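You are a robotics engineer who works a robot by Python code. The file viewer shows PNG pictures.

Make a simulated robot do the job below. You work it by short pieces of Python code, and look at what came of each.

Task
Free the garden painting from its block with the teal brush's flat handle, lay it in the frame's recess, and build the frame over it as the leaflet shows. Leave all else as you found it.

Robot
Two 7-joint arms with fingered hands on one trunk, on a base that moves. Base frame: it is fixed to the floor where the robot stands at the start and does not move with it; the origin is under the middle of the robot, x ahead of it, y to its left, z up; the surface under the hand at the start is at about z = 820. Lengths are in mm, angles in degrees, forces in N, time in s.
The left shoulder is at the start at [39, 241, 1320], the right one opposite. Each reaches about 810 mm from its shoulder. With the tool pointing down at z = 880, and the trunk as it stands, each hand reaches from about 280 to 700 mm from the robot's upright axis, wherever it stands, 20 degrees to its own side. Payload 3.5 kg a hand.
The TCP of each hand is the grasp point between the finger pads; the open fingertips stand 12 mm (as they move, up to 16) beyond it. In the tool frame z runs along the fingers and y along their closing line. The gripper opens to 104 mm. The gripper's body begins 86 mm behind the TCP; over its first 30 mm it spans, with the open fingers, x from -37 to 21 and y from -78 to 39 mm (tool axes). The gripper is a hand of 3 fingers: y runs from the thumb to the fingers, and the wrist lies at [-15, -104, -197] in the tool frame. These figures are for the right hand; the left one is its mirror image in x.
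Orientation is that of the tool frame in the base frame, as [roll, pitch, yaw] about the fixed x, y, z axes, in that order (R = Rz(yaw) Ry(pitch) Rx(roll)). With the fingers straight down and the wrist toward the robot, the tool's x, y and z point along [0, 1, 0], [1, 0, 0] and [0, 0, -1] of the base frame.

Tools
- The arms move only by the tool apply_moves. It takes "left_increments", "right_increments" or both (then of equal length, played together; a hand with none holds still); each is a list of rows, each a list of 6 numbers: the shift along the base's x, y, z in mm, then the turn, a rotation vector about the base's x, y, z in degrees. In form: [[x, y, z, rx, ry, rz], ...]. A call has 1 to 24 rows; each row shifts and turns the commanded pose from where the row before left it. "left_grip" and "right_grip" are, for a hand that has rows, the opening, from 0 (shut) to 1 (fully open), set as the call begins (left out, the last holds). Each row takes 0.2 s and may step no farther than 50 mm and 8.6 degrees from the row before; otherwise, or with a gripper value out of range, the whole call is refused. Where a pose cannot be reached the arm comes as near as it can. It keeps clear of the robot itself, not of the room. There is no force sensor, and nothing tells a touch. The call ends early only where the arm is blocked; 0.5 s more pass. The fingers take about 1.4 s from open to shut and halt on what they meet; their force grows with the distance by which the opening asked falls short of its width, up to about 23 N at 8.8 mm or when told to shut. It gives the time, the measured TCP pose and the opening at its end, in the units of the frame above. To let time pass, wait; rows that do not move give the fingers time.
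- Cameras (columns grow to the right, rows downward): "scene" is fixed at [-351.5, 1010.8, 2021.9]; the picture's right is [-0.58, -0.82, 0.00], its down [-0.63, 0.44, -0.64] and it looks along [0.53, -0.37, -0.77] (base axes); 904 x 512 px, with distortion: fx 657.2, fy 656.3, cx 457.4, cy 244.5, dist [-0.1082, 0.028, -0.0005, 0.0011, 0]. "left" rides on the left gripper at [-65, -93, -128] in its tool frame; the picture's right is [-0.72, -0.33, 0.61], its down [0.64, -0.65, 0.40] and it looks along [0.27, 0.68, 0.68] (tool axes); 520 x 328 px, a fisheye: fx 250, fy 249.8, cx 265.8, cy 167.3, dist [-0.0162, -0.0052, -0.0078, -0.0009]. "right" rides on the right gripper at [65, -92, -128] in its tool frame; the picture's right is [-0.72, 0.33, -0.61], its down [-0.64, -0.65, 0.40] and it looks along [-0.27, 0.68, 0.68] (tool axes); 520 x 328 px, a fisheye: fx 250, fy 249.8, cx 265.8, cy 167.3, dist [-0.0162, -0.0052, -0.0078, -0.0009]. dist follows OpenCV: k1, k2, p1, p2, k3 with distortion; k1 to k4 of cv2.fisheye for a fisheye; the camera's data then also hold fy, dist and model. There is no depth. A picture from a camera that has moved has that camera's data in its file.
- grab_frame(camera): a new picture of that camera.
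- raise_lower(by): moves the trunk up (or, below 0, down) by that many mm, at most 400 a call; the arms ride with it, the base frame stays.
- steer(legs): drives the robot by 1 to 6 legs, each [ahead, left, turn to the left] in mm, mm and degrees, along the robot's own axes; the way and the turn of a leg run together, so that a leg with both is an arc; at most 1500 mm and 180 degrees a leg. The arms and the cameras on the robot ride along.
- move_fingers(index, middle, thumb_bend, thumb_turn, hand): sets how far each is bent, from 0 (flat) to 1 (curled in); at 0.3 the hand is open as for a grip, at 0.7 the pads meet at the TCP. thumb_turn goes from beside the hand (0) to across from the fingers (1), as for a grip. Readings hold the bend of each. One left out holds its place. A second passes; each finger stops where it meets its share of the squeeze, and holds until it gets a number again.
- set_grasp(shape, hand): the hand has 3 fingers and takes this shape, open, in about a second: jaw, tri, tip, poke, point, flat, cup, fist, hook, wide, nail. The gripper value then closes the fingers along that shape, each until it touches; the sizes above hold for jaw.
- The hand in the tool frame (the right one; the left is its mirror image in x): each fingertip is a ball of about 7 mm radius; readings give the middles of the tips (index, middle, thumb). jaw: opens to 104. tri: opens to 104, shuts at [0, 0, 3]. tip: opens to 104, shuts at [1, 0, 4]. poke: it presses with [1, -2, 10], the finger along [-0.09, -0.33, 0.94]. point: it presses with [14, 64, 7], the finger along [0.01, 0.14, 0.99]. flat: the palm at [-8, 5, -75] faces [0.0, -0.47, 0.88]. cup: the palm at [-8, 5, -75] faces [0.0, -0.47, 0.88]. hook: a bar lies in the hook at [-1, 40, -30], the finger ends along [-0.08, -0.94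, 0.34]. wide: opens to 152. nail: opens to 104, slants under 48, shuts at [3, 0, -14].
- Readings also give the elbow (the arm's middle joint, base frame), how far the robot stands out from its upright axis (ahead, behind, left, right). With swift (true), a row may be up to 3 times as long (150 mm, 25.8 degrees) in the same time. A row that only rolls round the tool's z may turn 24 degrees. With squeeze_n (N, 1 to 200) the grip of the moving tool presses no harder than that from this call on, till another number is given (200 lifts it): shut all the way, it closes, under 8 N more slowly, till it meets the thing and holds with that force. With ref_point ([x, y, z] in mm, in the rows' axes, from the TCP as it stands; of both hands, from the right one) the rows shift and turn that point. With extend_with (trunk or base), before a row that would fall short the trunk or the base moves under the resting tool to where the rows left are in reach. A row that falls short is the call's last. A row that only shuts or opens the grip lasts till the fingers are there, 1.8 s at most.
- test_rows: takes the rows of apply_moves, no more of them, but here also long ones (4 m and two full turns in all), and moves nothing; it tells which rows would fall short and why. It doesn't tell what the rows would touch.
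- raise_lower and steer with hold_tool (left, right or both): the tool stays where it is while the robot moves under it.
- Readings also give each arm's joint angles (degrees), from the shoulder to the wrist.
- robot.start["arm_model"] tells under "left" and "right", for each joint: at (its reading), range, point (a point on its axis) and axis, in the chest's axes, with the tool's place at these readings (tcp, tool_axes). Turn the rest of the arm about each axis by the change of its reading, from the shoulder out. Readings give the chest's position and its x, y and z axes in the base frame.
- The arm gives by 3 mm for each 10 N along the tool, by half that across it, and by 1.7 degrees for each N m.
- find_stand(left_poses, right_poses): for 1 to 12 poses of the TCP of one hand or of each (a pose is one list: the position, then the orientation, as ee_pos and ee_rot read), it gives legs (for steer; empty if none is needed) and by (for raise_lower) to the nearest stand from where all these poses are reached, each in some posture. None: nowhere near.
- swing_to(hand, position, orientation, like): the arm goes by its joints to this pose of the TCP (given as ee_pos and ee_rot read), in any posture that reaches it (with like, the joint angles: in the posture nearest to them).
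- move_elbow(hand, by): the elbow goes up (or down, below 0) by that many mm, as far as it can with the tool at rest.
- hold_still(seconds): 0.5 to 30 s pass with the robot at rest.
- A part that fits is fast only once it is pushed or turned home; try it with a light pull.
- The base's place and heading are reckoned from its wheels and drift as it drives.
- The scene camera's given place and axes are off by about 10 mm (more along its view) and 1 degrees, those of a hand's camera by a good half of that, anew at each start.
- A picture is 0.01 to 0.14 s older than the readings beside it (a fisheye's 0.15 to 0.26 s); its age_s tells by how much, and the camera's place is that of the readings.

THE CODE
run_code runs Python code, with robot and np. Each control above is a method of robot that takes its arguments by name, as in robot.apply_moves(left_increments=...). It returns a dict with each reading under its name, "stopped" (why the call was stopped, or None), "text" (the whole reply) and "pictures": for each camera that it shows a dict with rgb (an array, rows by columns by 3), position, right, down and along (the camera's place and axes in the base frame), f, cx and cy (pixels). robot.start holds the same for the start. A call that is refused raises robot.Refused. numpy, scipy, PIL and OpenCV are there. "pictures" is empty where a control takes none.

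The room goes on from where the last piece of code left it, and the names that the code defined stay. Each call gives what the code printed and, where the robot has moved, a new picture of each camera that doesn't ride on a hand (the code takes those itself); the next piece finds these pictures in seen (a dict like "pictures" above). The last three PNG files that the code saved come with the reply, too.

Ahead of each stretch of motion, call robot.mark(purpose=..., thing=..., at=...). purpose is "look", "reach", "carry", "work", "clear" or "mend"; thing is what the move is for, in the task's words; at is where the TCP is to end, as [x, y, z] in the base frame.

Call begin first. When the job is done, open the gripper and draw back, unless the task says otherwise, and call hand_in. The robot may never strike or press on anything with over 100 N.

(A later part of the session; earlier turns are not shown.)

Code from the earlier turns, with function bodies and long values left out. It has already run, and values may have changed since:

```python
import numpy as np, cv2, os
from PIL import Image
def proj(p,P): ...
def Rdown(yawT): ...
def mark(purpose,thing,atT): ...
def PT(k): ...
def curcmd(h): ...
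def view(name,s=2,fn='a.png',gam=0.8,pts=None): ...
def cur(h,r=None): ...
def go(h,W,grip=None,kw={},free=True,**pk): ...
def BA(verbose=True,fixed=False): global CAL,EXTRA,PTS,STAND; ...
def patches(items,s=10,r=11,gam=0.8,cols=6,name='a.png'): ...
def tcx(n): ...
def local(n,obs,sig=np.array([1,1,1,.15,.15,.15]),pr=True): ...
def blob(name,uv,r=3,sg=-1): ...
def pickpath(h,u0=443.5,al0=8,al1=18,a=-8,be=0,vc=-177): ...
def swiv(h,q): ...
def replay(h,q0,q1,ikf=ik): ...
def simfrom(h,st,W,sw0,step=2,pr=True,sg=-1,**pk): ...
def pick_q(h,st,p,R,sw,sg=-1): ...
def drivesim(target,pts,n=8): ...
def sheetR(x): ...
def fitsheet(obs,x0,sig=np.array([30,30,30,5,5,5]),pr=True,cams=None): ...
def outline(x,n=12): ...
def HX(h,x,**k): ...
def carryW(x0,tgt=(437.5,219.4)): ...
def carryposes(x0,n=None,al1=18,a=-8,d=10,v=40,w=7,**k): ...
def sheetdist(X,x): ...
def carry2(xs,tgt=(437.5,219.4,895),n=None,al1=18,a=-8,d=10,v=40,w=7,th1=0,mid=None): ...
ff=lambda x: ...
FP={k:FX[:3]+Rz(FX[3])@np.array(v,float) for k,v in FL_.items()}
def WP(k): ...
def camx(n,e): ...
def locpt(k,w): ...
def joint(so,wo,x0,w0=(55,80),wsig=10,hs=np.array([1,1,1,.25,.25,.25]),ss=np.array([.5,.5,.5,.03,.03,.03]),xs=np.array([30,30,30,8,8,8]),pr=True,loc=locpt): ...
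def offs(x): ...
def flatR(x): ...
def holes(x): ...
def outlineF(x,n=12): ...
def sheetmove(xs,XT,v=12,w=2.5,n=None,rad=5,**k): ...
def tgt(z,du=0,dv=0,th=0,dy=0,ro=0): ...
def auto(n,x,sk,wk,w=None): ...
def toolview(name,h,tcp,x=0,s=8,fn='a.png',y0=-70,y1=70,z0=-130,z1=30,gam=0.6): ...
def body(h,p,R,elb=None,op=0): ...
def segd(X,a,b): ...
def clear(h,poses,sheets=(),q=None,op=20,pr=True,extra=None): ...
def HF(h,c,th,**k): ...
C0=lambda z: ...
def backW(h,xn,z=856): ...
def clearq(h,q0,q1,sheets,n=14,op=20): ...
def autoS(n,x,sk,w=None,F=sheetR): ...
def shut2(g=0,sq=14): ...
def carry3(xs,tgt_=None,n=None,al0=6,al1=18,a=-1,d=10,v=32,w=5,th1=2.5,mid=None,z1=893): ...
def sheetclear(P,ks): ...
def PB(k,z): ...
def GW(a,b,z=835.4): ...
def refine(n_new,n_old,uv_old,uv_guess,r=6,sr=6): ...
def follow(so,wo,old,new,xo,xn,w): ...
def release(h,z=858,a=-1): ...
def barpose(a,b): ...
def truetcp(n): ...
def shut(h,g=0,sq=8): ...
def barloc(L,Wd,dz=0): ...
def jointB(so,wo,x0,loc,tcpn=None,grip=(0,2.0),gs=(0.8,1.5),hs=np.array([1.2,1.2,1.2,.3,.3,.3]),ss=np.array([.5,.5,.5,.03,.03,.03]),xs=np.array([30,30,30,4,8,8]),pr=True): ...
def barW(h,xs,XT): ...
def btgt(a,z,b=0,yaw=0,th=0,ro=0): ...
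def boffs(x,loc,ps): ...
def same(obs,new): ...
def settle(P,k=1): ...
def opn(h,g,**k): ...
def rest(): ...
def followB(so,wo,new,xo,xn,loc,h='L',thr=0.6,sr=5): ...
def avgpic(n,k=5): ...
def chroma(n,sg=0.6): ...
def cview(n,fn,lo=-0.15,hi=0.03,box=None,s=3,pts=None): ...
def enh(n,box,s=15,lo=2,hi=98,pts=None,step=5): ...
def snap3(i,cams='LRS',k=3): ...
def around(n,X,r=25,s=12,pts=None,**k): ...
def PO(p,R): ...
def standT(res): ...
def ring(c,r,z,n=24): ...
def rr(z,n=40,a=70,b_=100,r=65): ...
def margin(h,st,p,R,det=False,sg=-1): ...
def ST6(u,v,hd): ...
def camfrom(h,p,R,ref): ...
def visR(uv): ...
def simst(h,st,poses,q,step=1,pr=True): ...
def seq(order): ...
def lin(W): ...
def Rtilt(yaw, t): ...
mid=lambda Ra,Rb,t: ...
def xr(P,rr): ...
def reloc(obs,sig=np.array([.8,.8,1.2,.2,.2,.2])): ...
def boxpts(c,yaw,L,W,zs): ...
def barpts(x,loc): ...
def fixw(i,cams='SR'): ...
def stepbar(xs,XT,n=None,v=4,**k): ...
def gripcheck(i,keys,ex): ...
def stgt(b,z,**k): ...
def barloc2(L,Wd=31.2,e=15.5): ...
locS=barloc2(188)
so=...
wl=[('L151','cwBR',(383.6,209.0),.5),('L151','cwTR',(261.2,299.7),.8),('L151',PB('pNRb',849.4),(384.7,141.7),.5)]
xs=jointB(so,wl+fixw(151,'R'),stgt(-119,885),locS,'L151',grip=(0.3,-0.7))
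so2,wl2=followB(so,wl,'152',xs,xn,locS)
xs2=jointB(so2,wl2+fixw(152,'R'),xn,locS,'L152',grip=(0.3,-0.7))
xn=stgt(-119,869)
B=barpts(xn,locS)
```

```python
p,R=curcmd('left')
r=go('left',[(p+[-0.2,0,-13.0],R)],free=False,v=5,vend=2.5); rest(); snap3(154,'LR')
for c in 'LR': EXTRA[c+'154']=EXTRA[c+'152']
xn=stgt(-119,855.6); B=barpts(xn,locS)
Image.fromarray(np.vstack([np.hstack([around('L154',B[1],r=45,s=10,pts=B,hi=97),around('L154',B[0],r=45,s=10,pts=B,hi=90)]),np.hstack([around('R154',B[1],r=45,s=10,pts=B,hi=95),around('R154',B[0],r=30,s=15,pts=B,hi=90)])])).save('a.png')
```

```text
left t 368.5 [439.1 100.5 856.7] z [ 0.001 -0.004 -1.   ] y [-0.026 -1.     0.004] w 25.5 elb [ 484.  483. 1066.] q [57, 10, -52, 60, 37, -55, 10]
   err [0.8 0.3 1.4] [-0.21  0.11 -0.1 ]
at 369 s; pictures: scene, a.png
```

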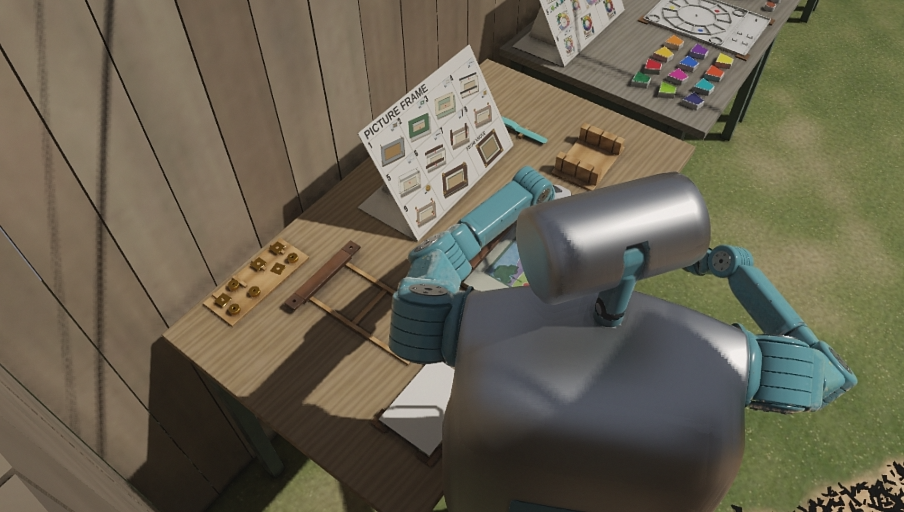

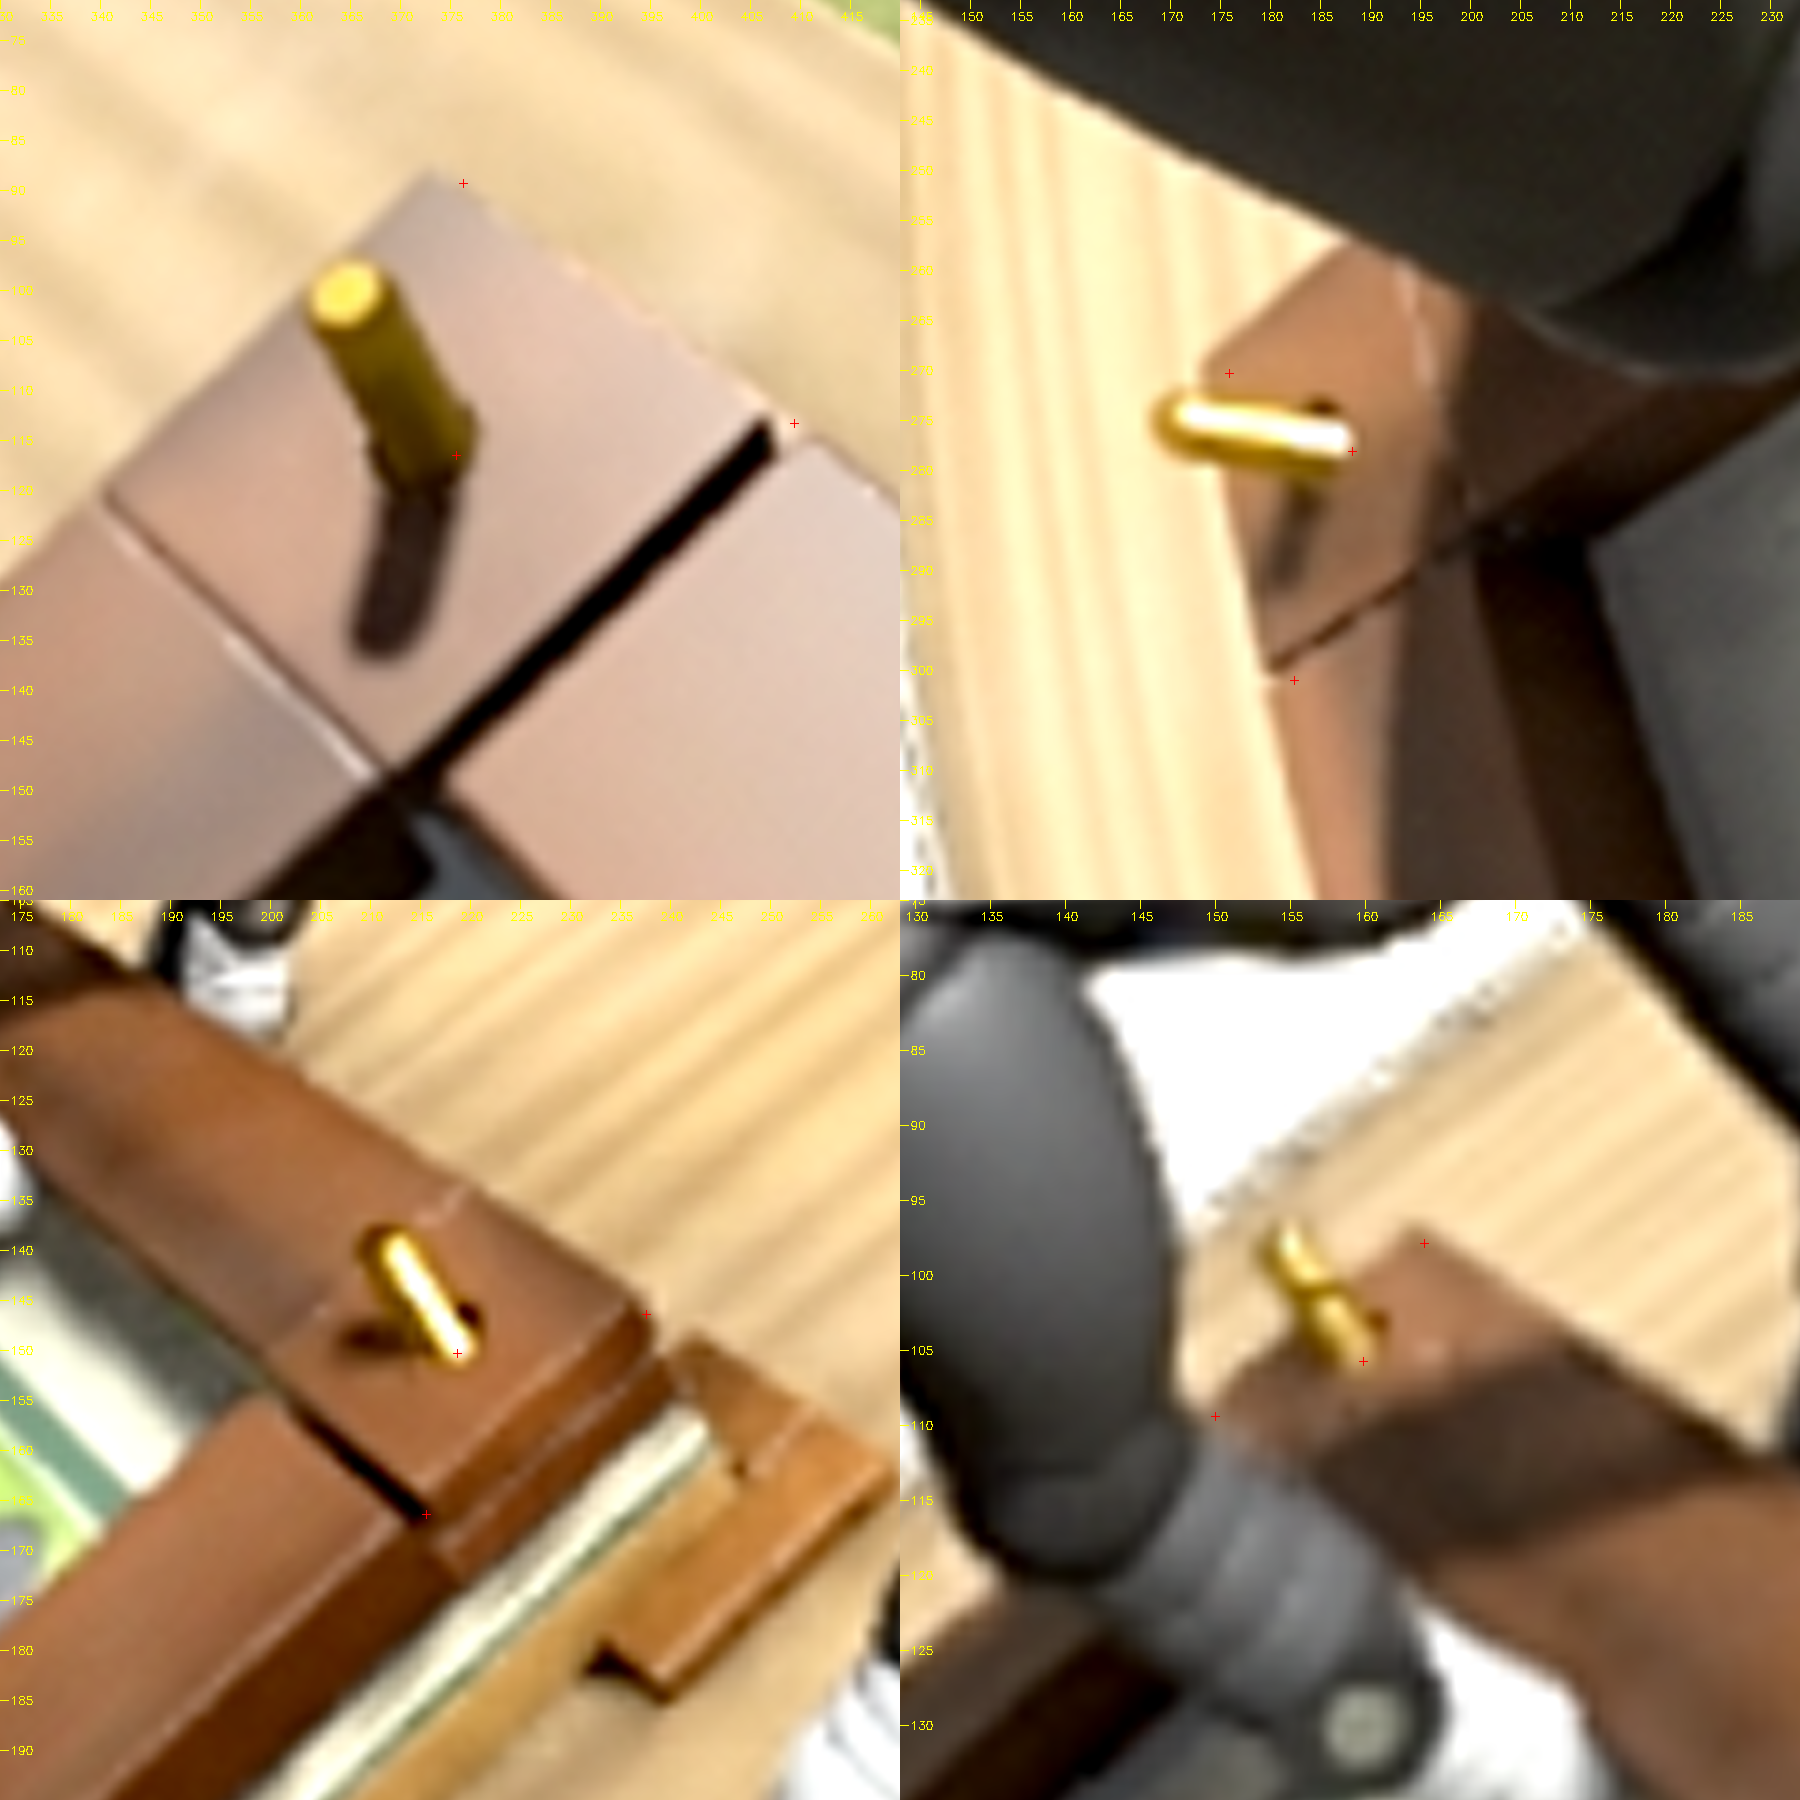

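```python
p,R=curcmd('left'); mark('clear','short rail',p+[0,0,45])
r=opn('left',0.40)
G6=np.array([785.9+3.2,523.0+1.7,841.2-1.9]); RG=Rdown(-1.6)
mark('reach','short rail',G6)
r=go('left',[(p+[0,0,50],R),(G6+[-22,-28,68],Rdown(-8)),(G6+[0,0,38],RG)],rad=25)
rest(); snap3(155,'LR',k=3); EXTRA['L155']=EXTRA['L149']; EXTRA['R155']=EXTRA['R152']
it=[('L155',k,blob('L155',proj(tcx('L155'),PT(k))[0],r=7 if k=='h6R' else 4)) for k in('h6L','h6R')]
print([(k,np.round(uv,1).tolist()) for _,k,uv in it])
local('L155',[(k,uv) for _,k,uv in it],sig=np.array([2,2,3,.1,.1,.1])); tp,tR=truetcp('L155'); print('true',tp.round(1),'model',cur('left')[0].round(1),'cmd',curcmd('left')[0].round(1))
a=view('L155',s=3,fn='tmp.jpg',gam=0.7,pts=np.array([PT(k) for k in('h6L','h6R')])); b=view('R155',s=3,fn='tmp.jpg',gam=0.7); Image.fromarray(np.vstack([a,b])).save('b.png')
```

```text
left t 370.5 [438.4 101.3 854.7] z [ 0.002 -0.002 -1.   ] y [-0.025 -1.     0.002] w 44.2 elb [ 484.  483. 1066.] q [57, 10, -52, 59, 37, -55, 10]
  tips [[-5.5, 27.6, 4.0], [11.2, 27.6, 4.1], [-0.1, -31.6, 2.1]]
left t 374.1 [790.5 525.5 876.9] z [-0.001 -0.002 -1.   ] y [ 1.    -0.027 -0.001] w 40.9 elb [ 621.  801. 1160.] q [-2, 77, -13, 103, 33, -70, 92]
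   err [ 2.2  1.1 -0.6] [-0.18  0.06  0.09]
[('h6L', [217.8, 283.5]), ('h6R', [388.1, 143.8])]
L155 extra [ 0.69  0.18 -3.83  0.04 -0.    0.16] res 0.29
true [787.3 524.1 879.3] model [790.4 525.4 877.2] cmd [789.6 525.  877.2]
at 375 s; pictures: scene, b.png
```

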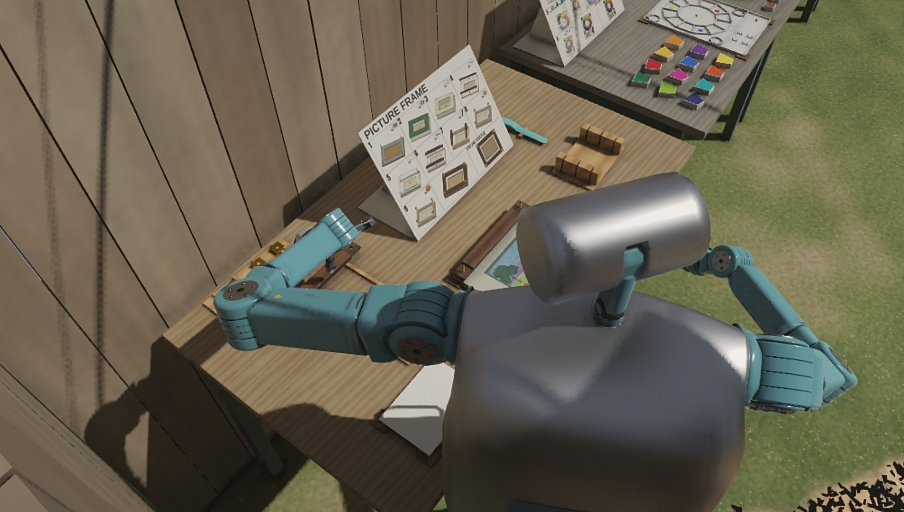

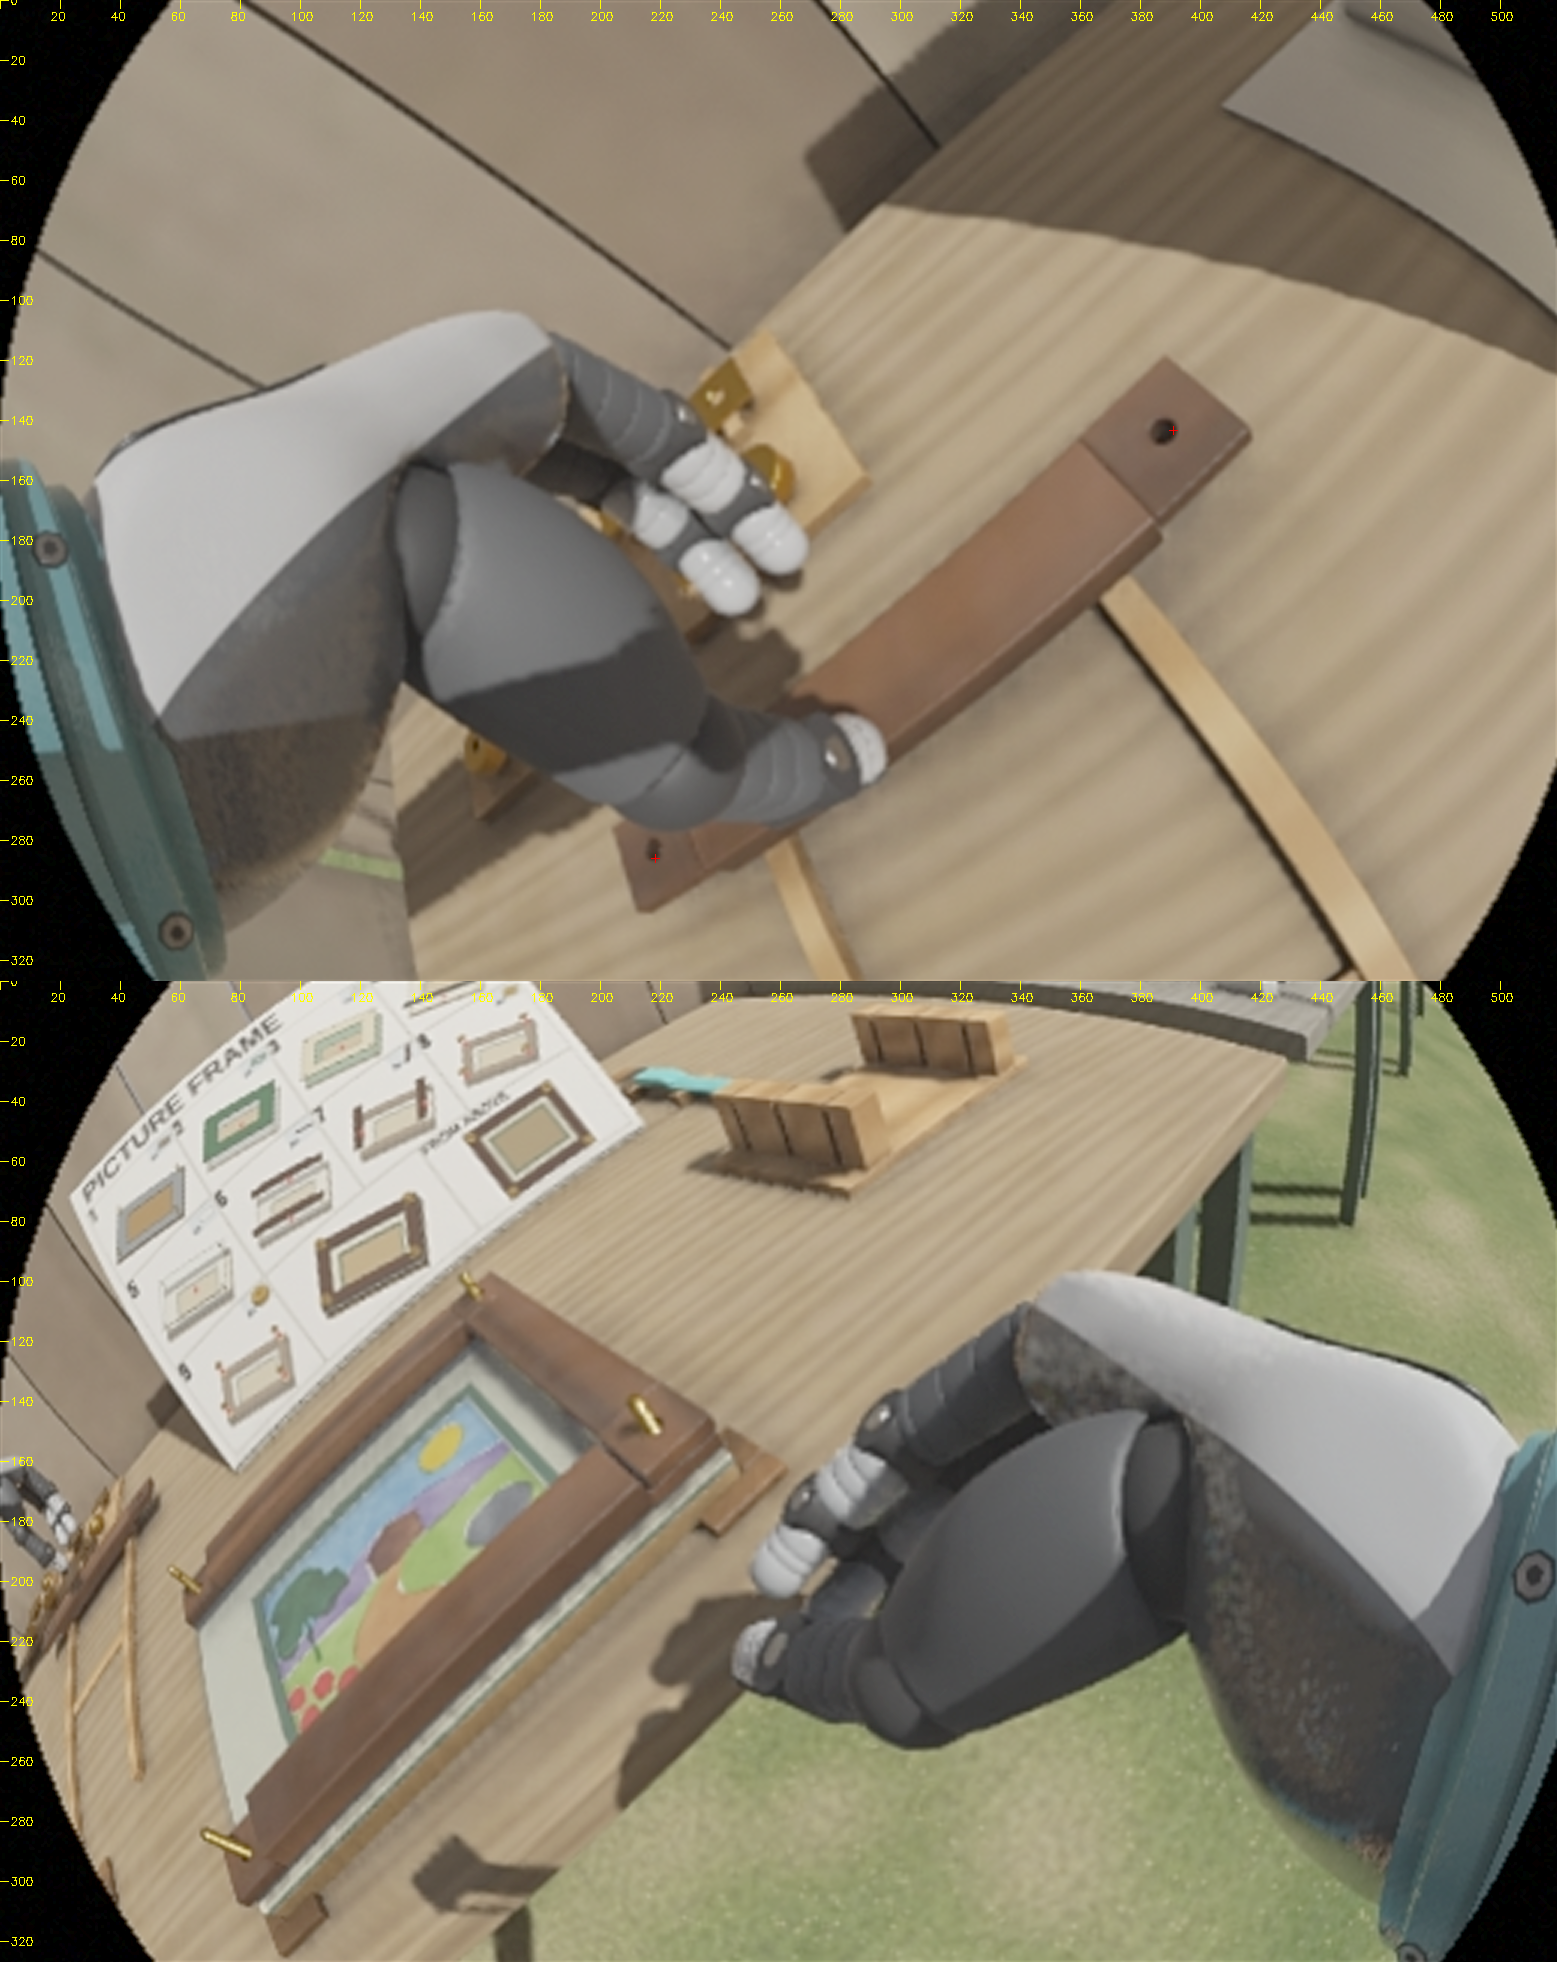

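```python
G6=np.array([788.6,523.9,839.3])
r=go('left',[(G6+[0,0,20],RG),(G6,RG)],v=20,vend=6,rad=5)
e=cur('left',r)[0]-G6; print(e.round(1),r['left_fingertips'])
if e[2]<2.5:
    r=shut('left',0,7); rest(); HH=gripcheck(156,('h6L','h6R'),'L155')
    Image.fromarray(enh('L156',(190,90,280,170),s=16,hi=99.5)).save('b.png')
```

```text
left t 376.1 [789.3 523.9 839.5] z [ 0.    -0.001 -1.   ] y [ 1.    -0.028  0.   ] w 40.9 elb [ 608.  795. 1125.] q [1, 70, -17, 99, 27, -69, 90]
   err [1.1 0.1 0.4] [-0.09 -0.03 -0.05]
[1.1 0.1 0.4] [[-5.5, 27.6, 4.0], [11.2, 27.6, 4.1], [0.9, -29.6, 2.6]]
left t 377.3 [789.9 523.8 839.6] z [ 0.001 -0.002 -1.   ] y [ 1.    -0.028  0.001] w 27.7 elb [ 608.  795. 1125.] q [1, 70, -17, 99, 27, -69, 90]
  tips [[-5.6, 20.9, 3.8], [10.1, 21.1, 4.4], [0.6, -21.5, 3.2]]
true [787.2 522.6 842. ] cmd [788.8 523.9 839.4] [[-5.6, 20.9, 3.8], [10.1, 21.1, 4.4], [0.6, -21.5, 3.2]]
[[787.9 619.2 842.8]
 [788.3 428.6 842.8]] [array([785.1, 616.9, 842.8]), array([786.7, 428.4, 842.8])]
at 378 s; pictures: scene, a.png, b.png
```

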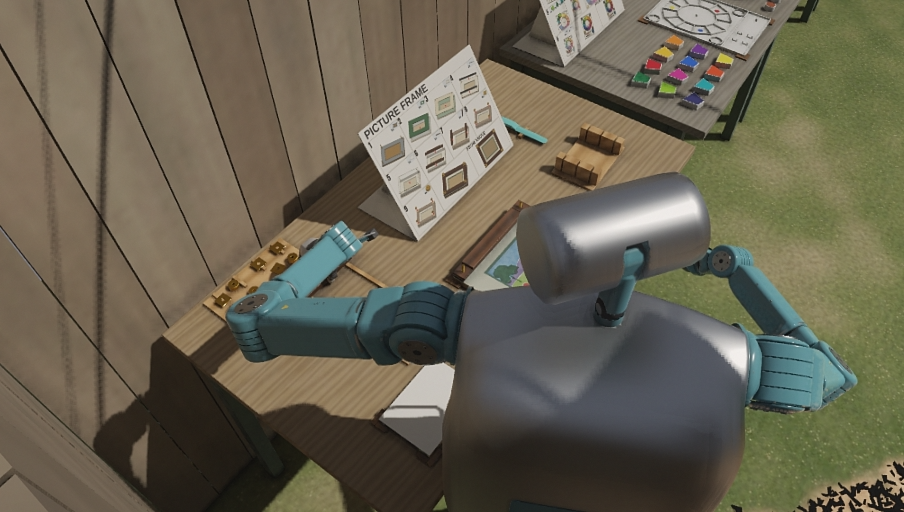

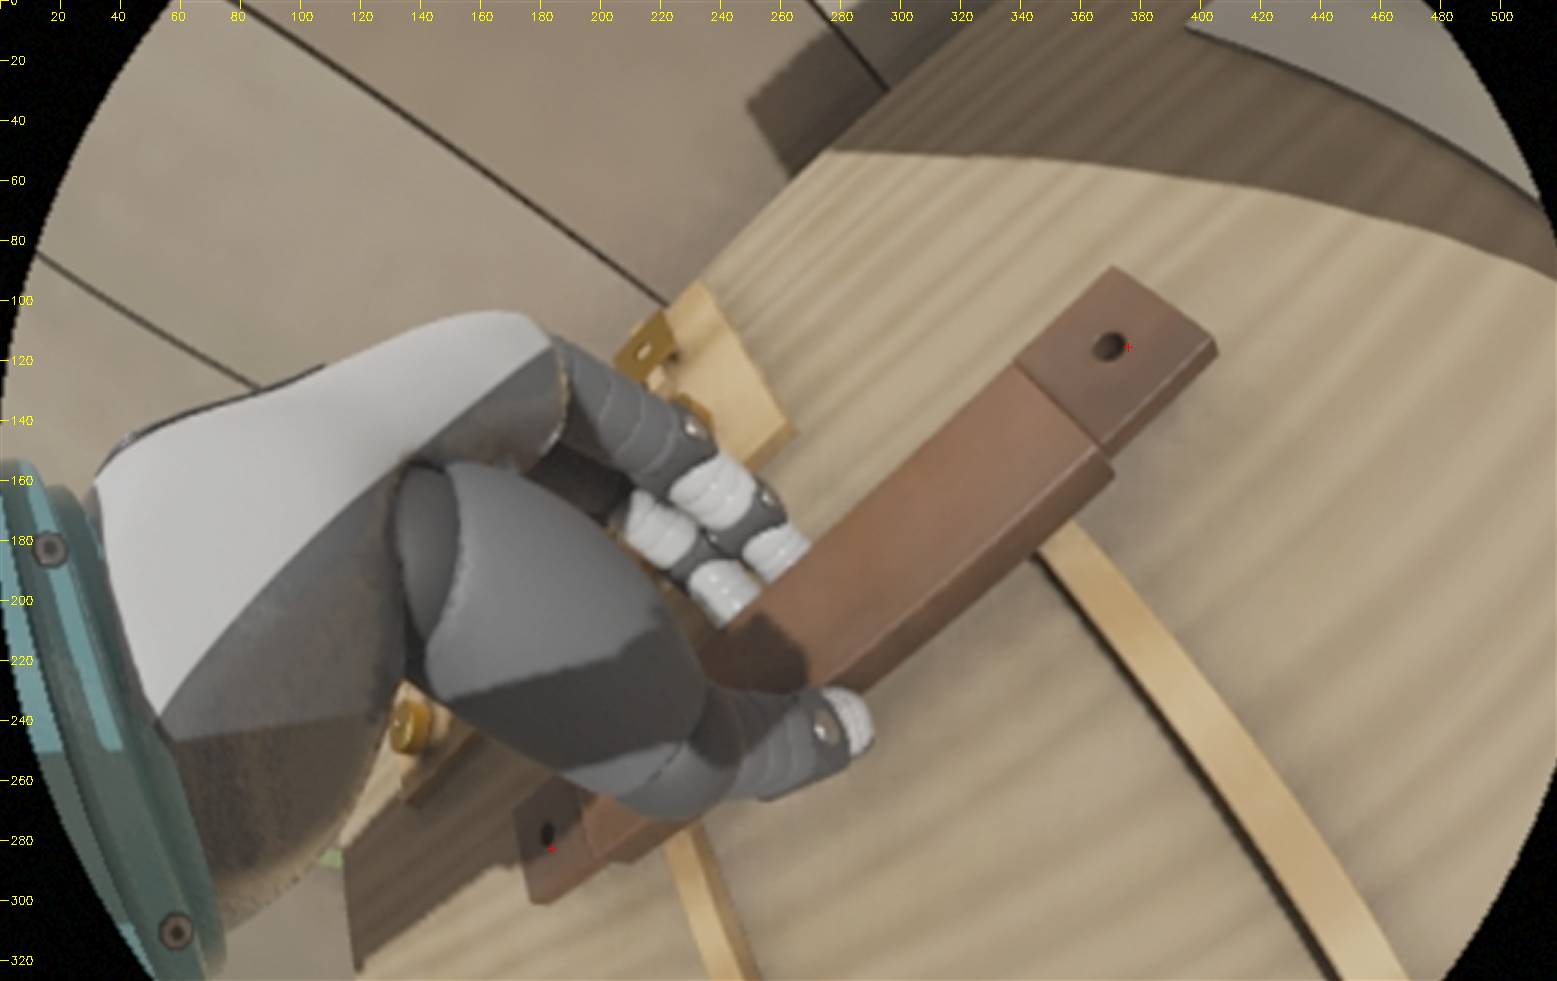

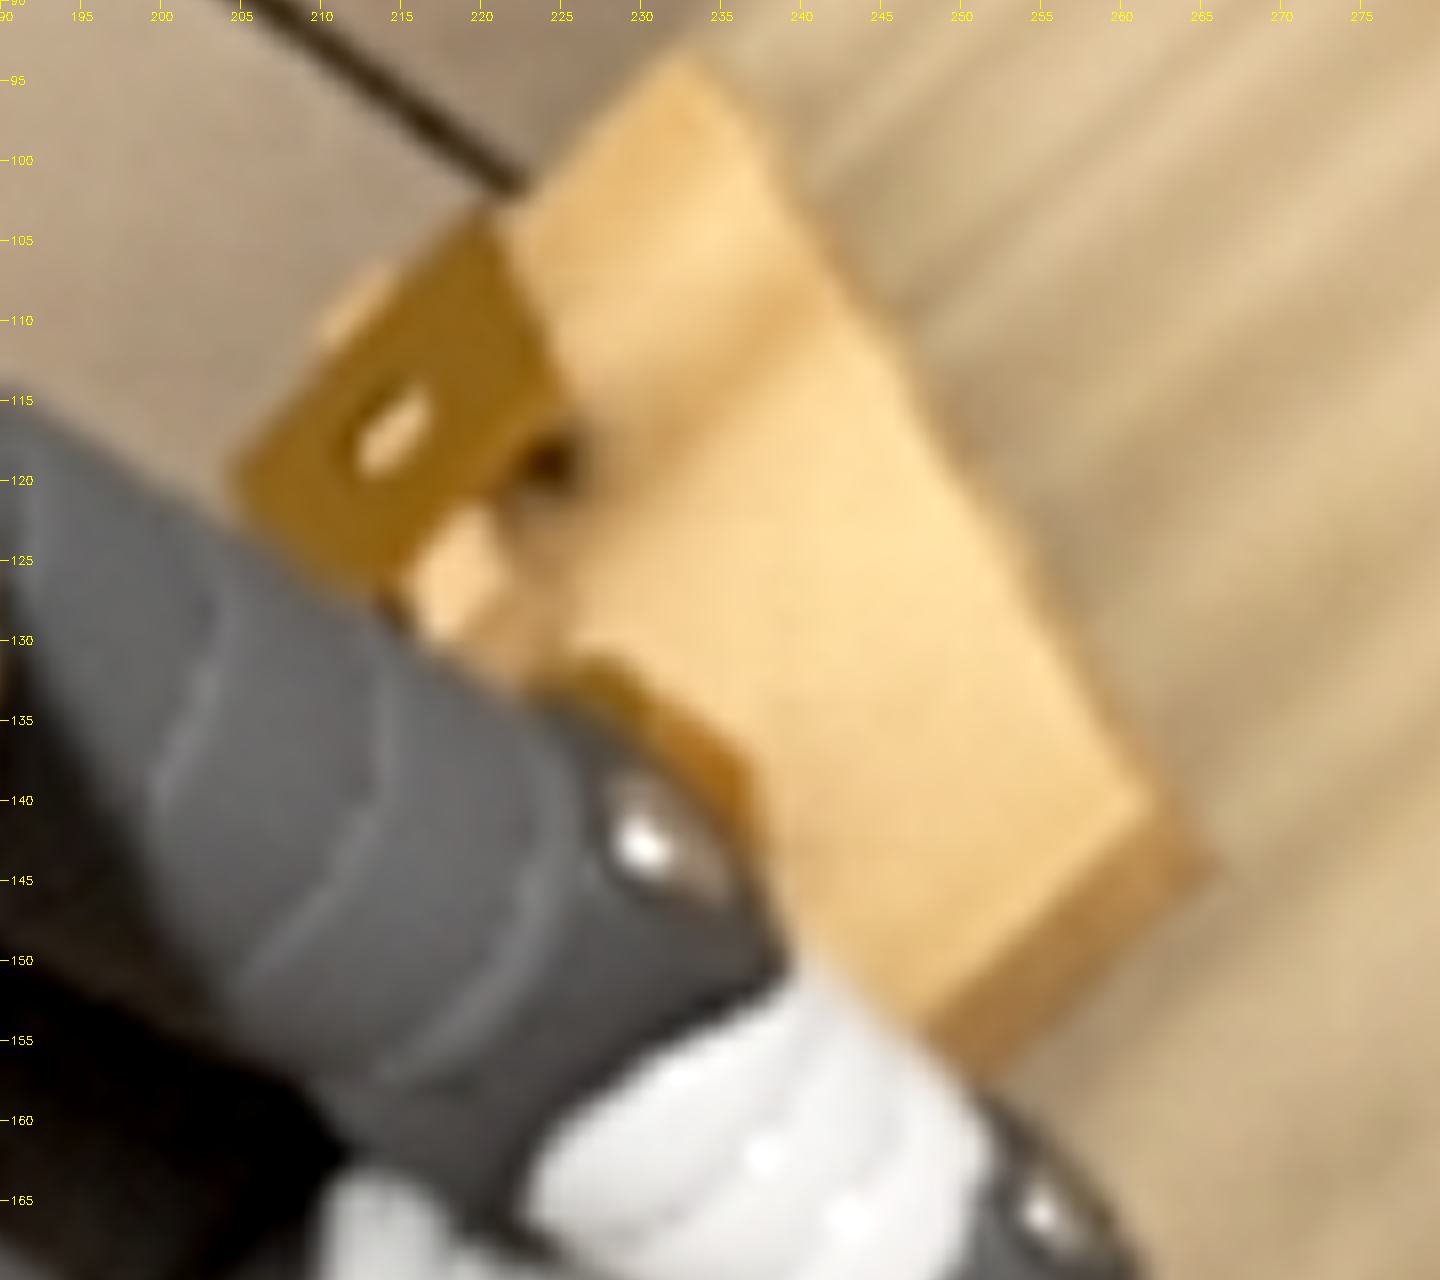

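```python
p,R=curcmd('left'); xb=np.r_[p+[0.4,0.6,0.7],0,0.1,0]
XT=[xb+[-3,0,60,0,0,0],stgt(119,903)+[22,12,0,0,5,0],stgt(119,884.5)]
W=barW('left',xb,XT); print([w[0].round(1) for w in W])
mark('carry','short rail',W[-1][0]-[0,0,28])
r=go('left',W,grip=0,free=False,kw=dict(squeeze_n=10),rad=30,vend=8); print(r['left_fingertips'])
rest(); snap3(157,'LR'); EXTRA['R157']=EXTRA['R152']
x=stgt(119,884.5); B=barpts(x,locS)
a=enh('L157',(350,80,430,160),s=12,hi=97); b=enh('L157',(165,250,245,327),s=12,hi=95); b=np.vstack([b,np.zeros((a.shape[0]-b.shape[0],b.shape[1],3),'u1')])
Image.fromarray(np.hstack([a,b])).save('a.png')
Image.fromarray(np.hstack([around('R157',B[1],r=30,s=15,pts=B,hi=97),around('R157',B[0],r=18,s=25,pts=B,hi=95)])).save('b.png')
view('L157',s=3,fn='c.png',gam=0.7,pts=np.vstack([B,[FP[k] for k in('cwTL','cwTR','cwBL','cwBR','pNRt','pFRt')]]));
```

```text
[array([785.8, 523.9, 899.4]), array([459.1, 350.7, 902.3]), array([437.2, 338.7, 883.8])]
left t 381.7 [438.8 338.7 883.6] z [ 0.006  0.    -1.   ] y [-0.031 -1.    -0.   ] w 27.3 elb [ 581.  692. 1044.] q [27, 47, -45, 126, 31, -69, 30]
   err [ 1.7 -0.  -0.2] [ 0.02 -0.36  0.03]
[[-6.3, 19.8, 4.5], [11.4, 19.5, 4.2], [0.6, -21.5, 3.2]]
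at 382 s; pictures: scene, a.png, b.png, c.png
```

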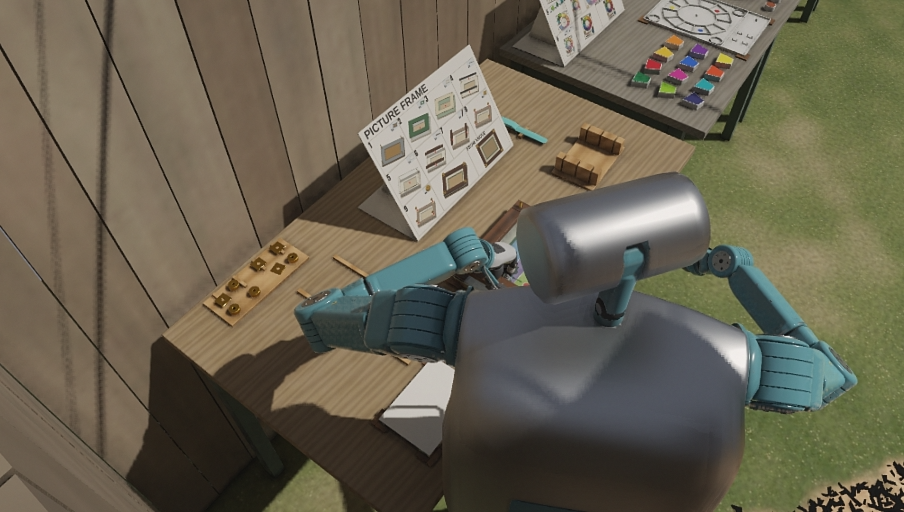

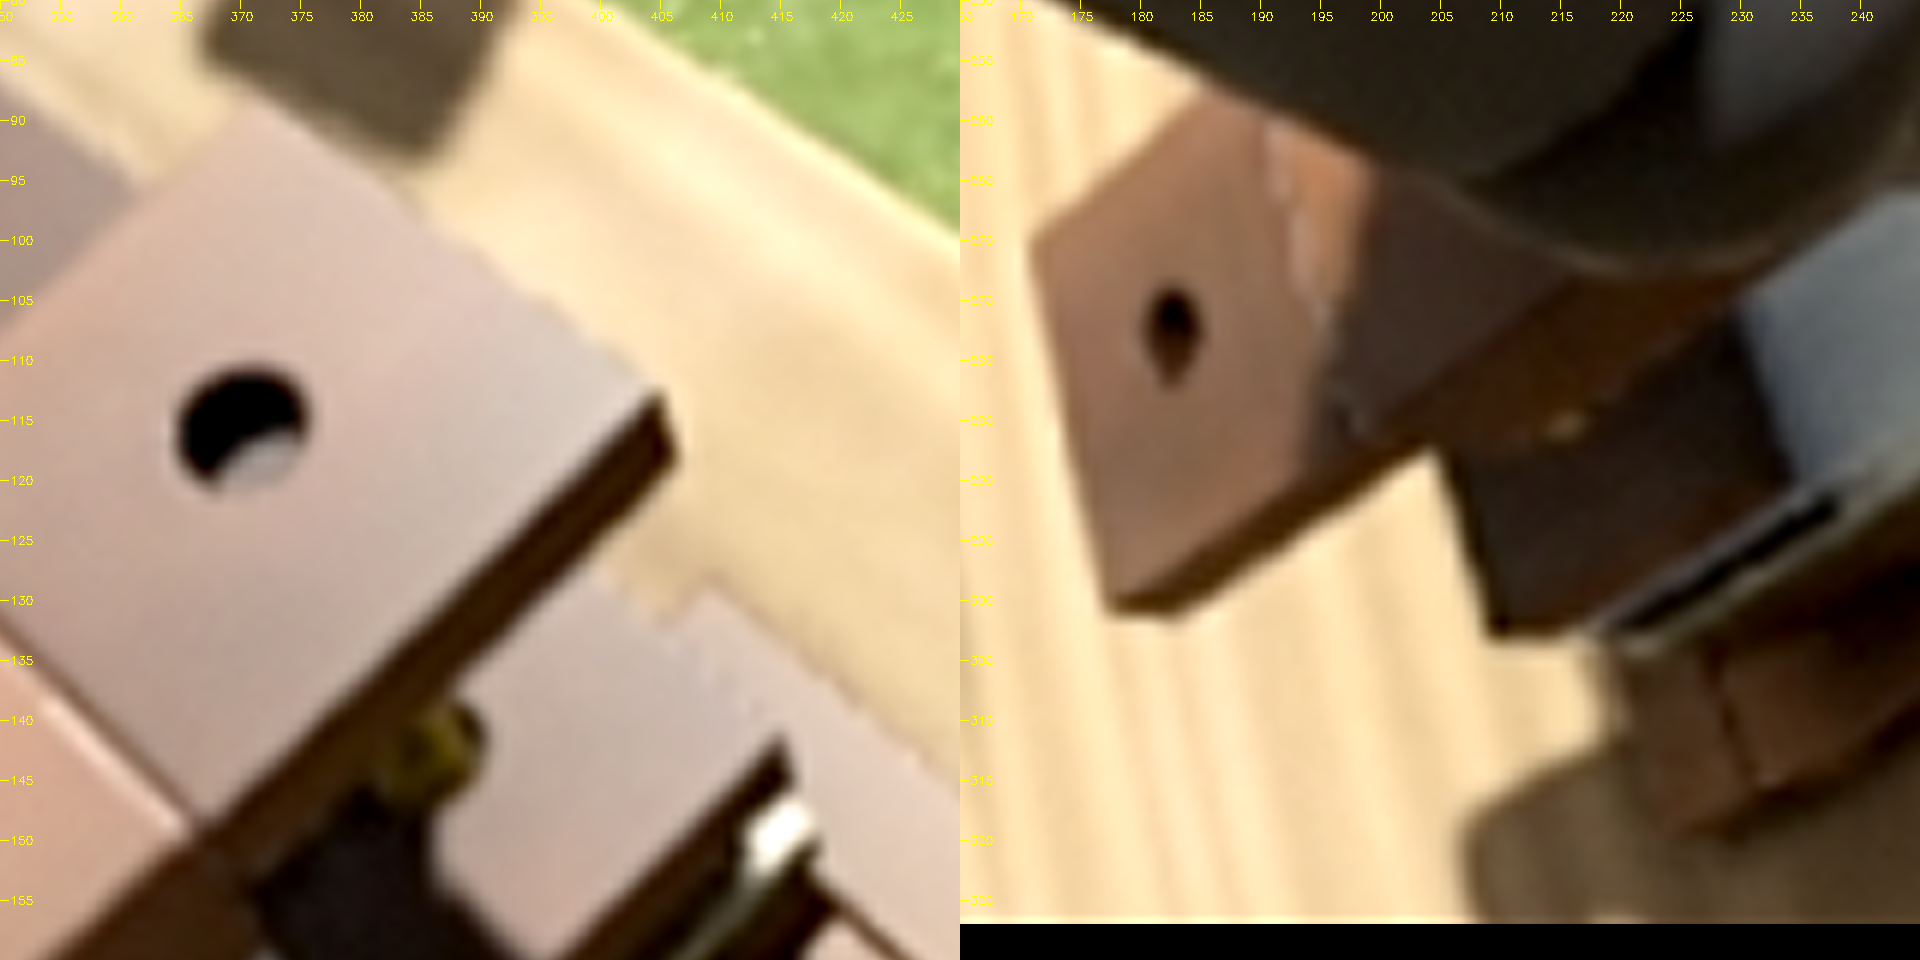

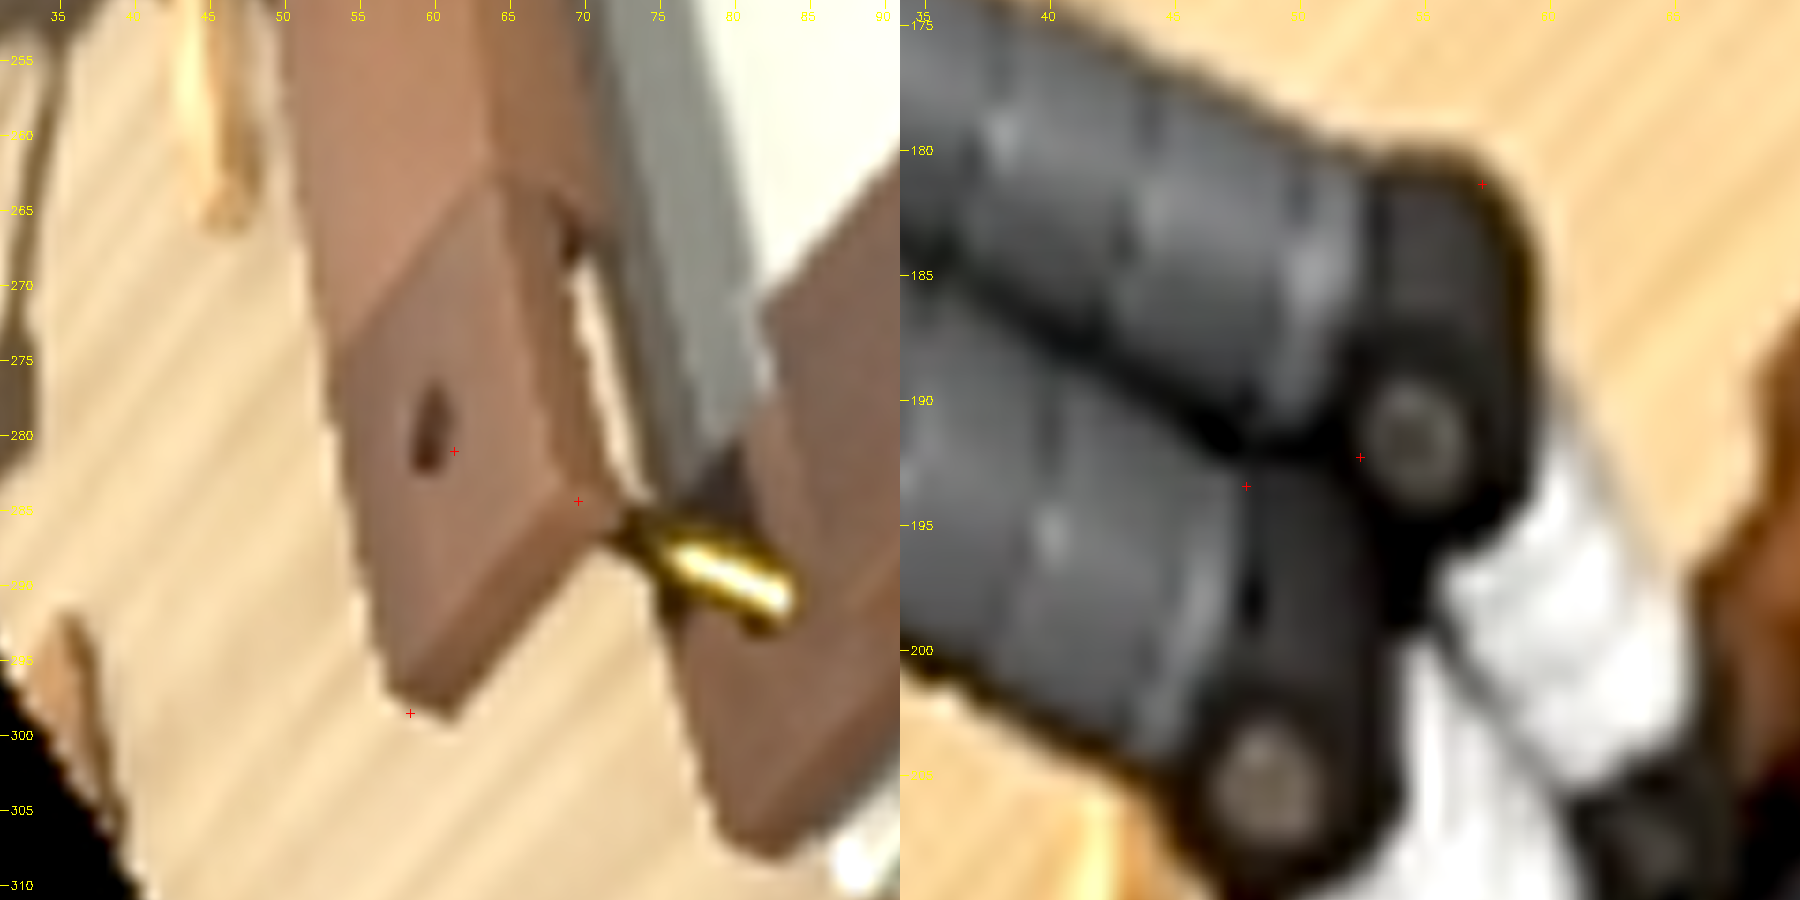

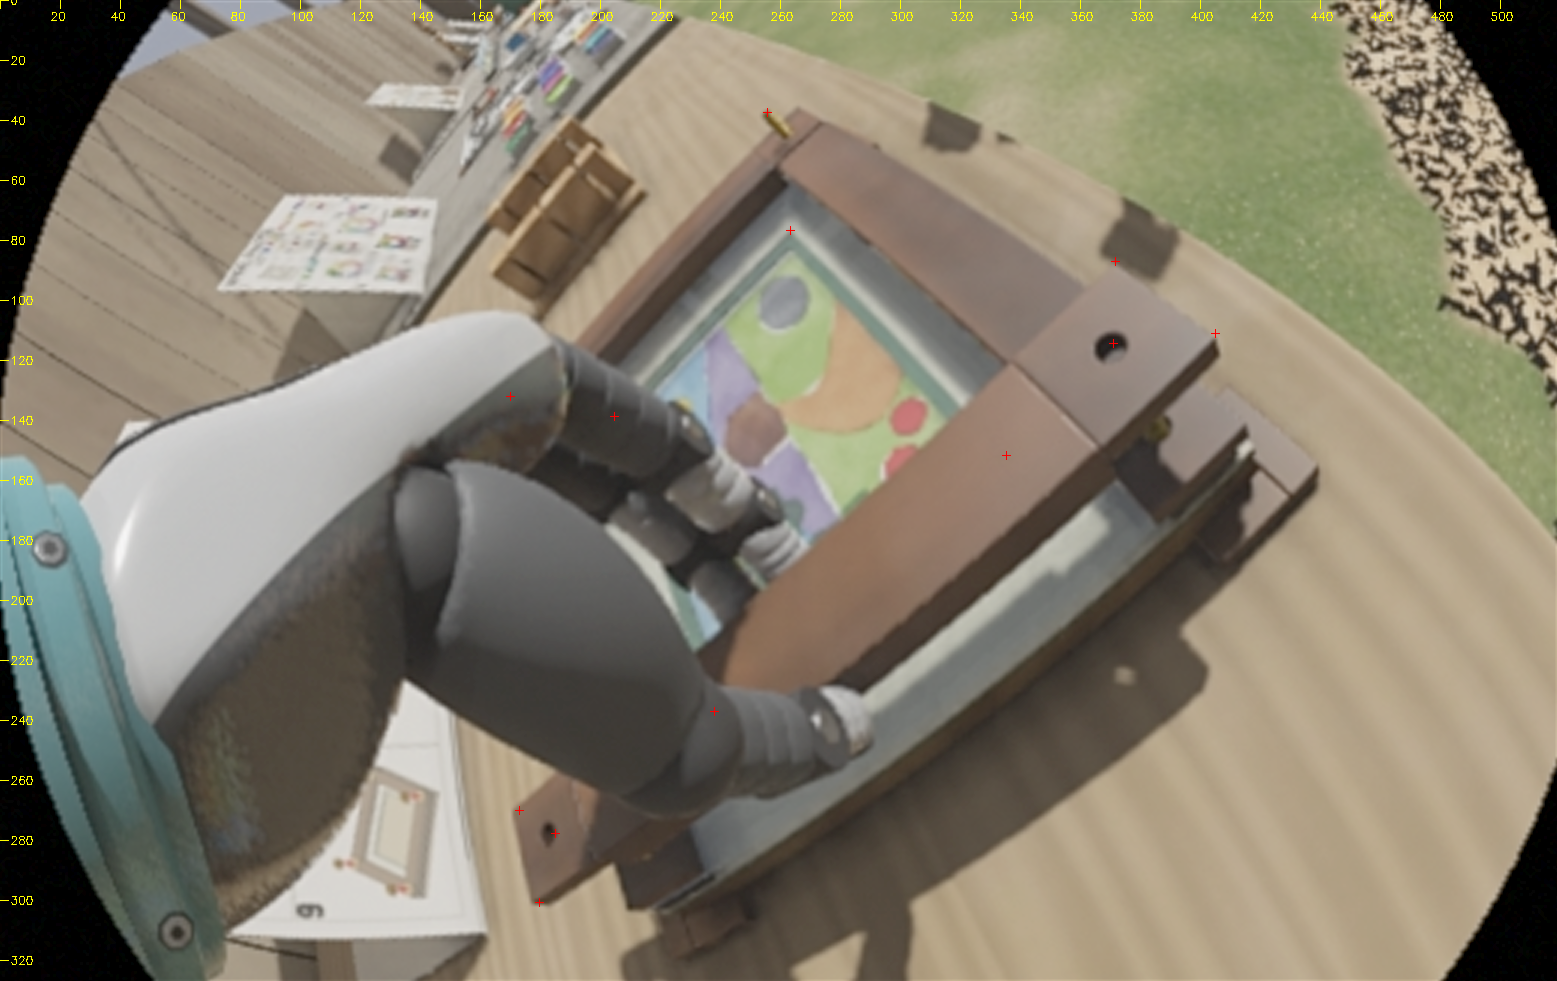

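```python
so=[('L157','hR',(370.2,115.8)),('L157','RF',(371,88),.8),('L157','RN',(405,112.4),.6),('L157','hL',(182.6,278)),('L157','LF',(170.4,270.1),.6),('L157','LN',(177,300.9),.6),
    ('R157','hR',(59.7,279.7),.3),('R157','RF',(68.4,283.4),.8),('R157','RN',(56.7,297.2),.6)]
wl=[('L157',PB('pNLb',850.4),(385.3,143.0),.5),('L157','cwBR',(263.3,77.0),.5),('L157','pNRt',(255.7,38),.5),('L157',PB('pFLb',850.4),(214.4,284.2),1.0)]
xs=jointB(so,wl+fixw(157,'R'),stgt(119,884.5),locS,'L157',grip=(0.3,-0.7)); boffs(xs,locS,('pFLt','pNLt'))
ims=[around('L157',WP(k),r=12,s=20,pts=[WP(k)],hi=95) for k in('cwBR','pNRt',PB('pNLb',850.4),PB('pFLb',850.4),'cTL','cBL')]
Image.fromarray(np.vstack([np.hstack(ims[:3]),np.hstack(ims[3:])])).save('a.png')
```

```text
x [438.38 337.67 886.08   0.05 -90.56  -0.1 ] sd [0.36 0.45 0.58 1.06 0.23 0.3 ]
{'L157': [-0.22, -1.25, 0.68, -0.02, -0.08, 0.13], 'R157': [0.46, -0.22, -0.31, -0.0, 0.04, 0.04]}
[]
in tool [ 0.3 -0.3 -2.5] true tcp [438.  337.4 883.5] cmd [437.2 338.7 883.8]
hL [ 0.6 -1.4 13.2]  hR [ 0.6  0.1 13.5]
at 382 s; pictures: a.png
```

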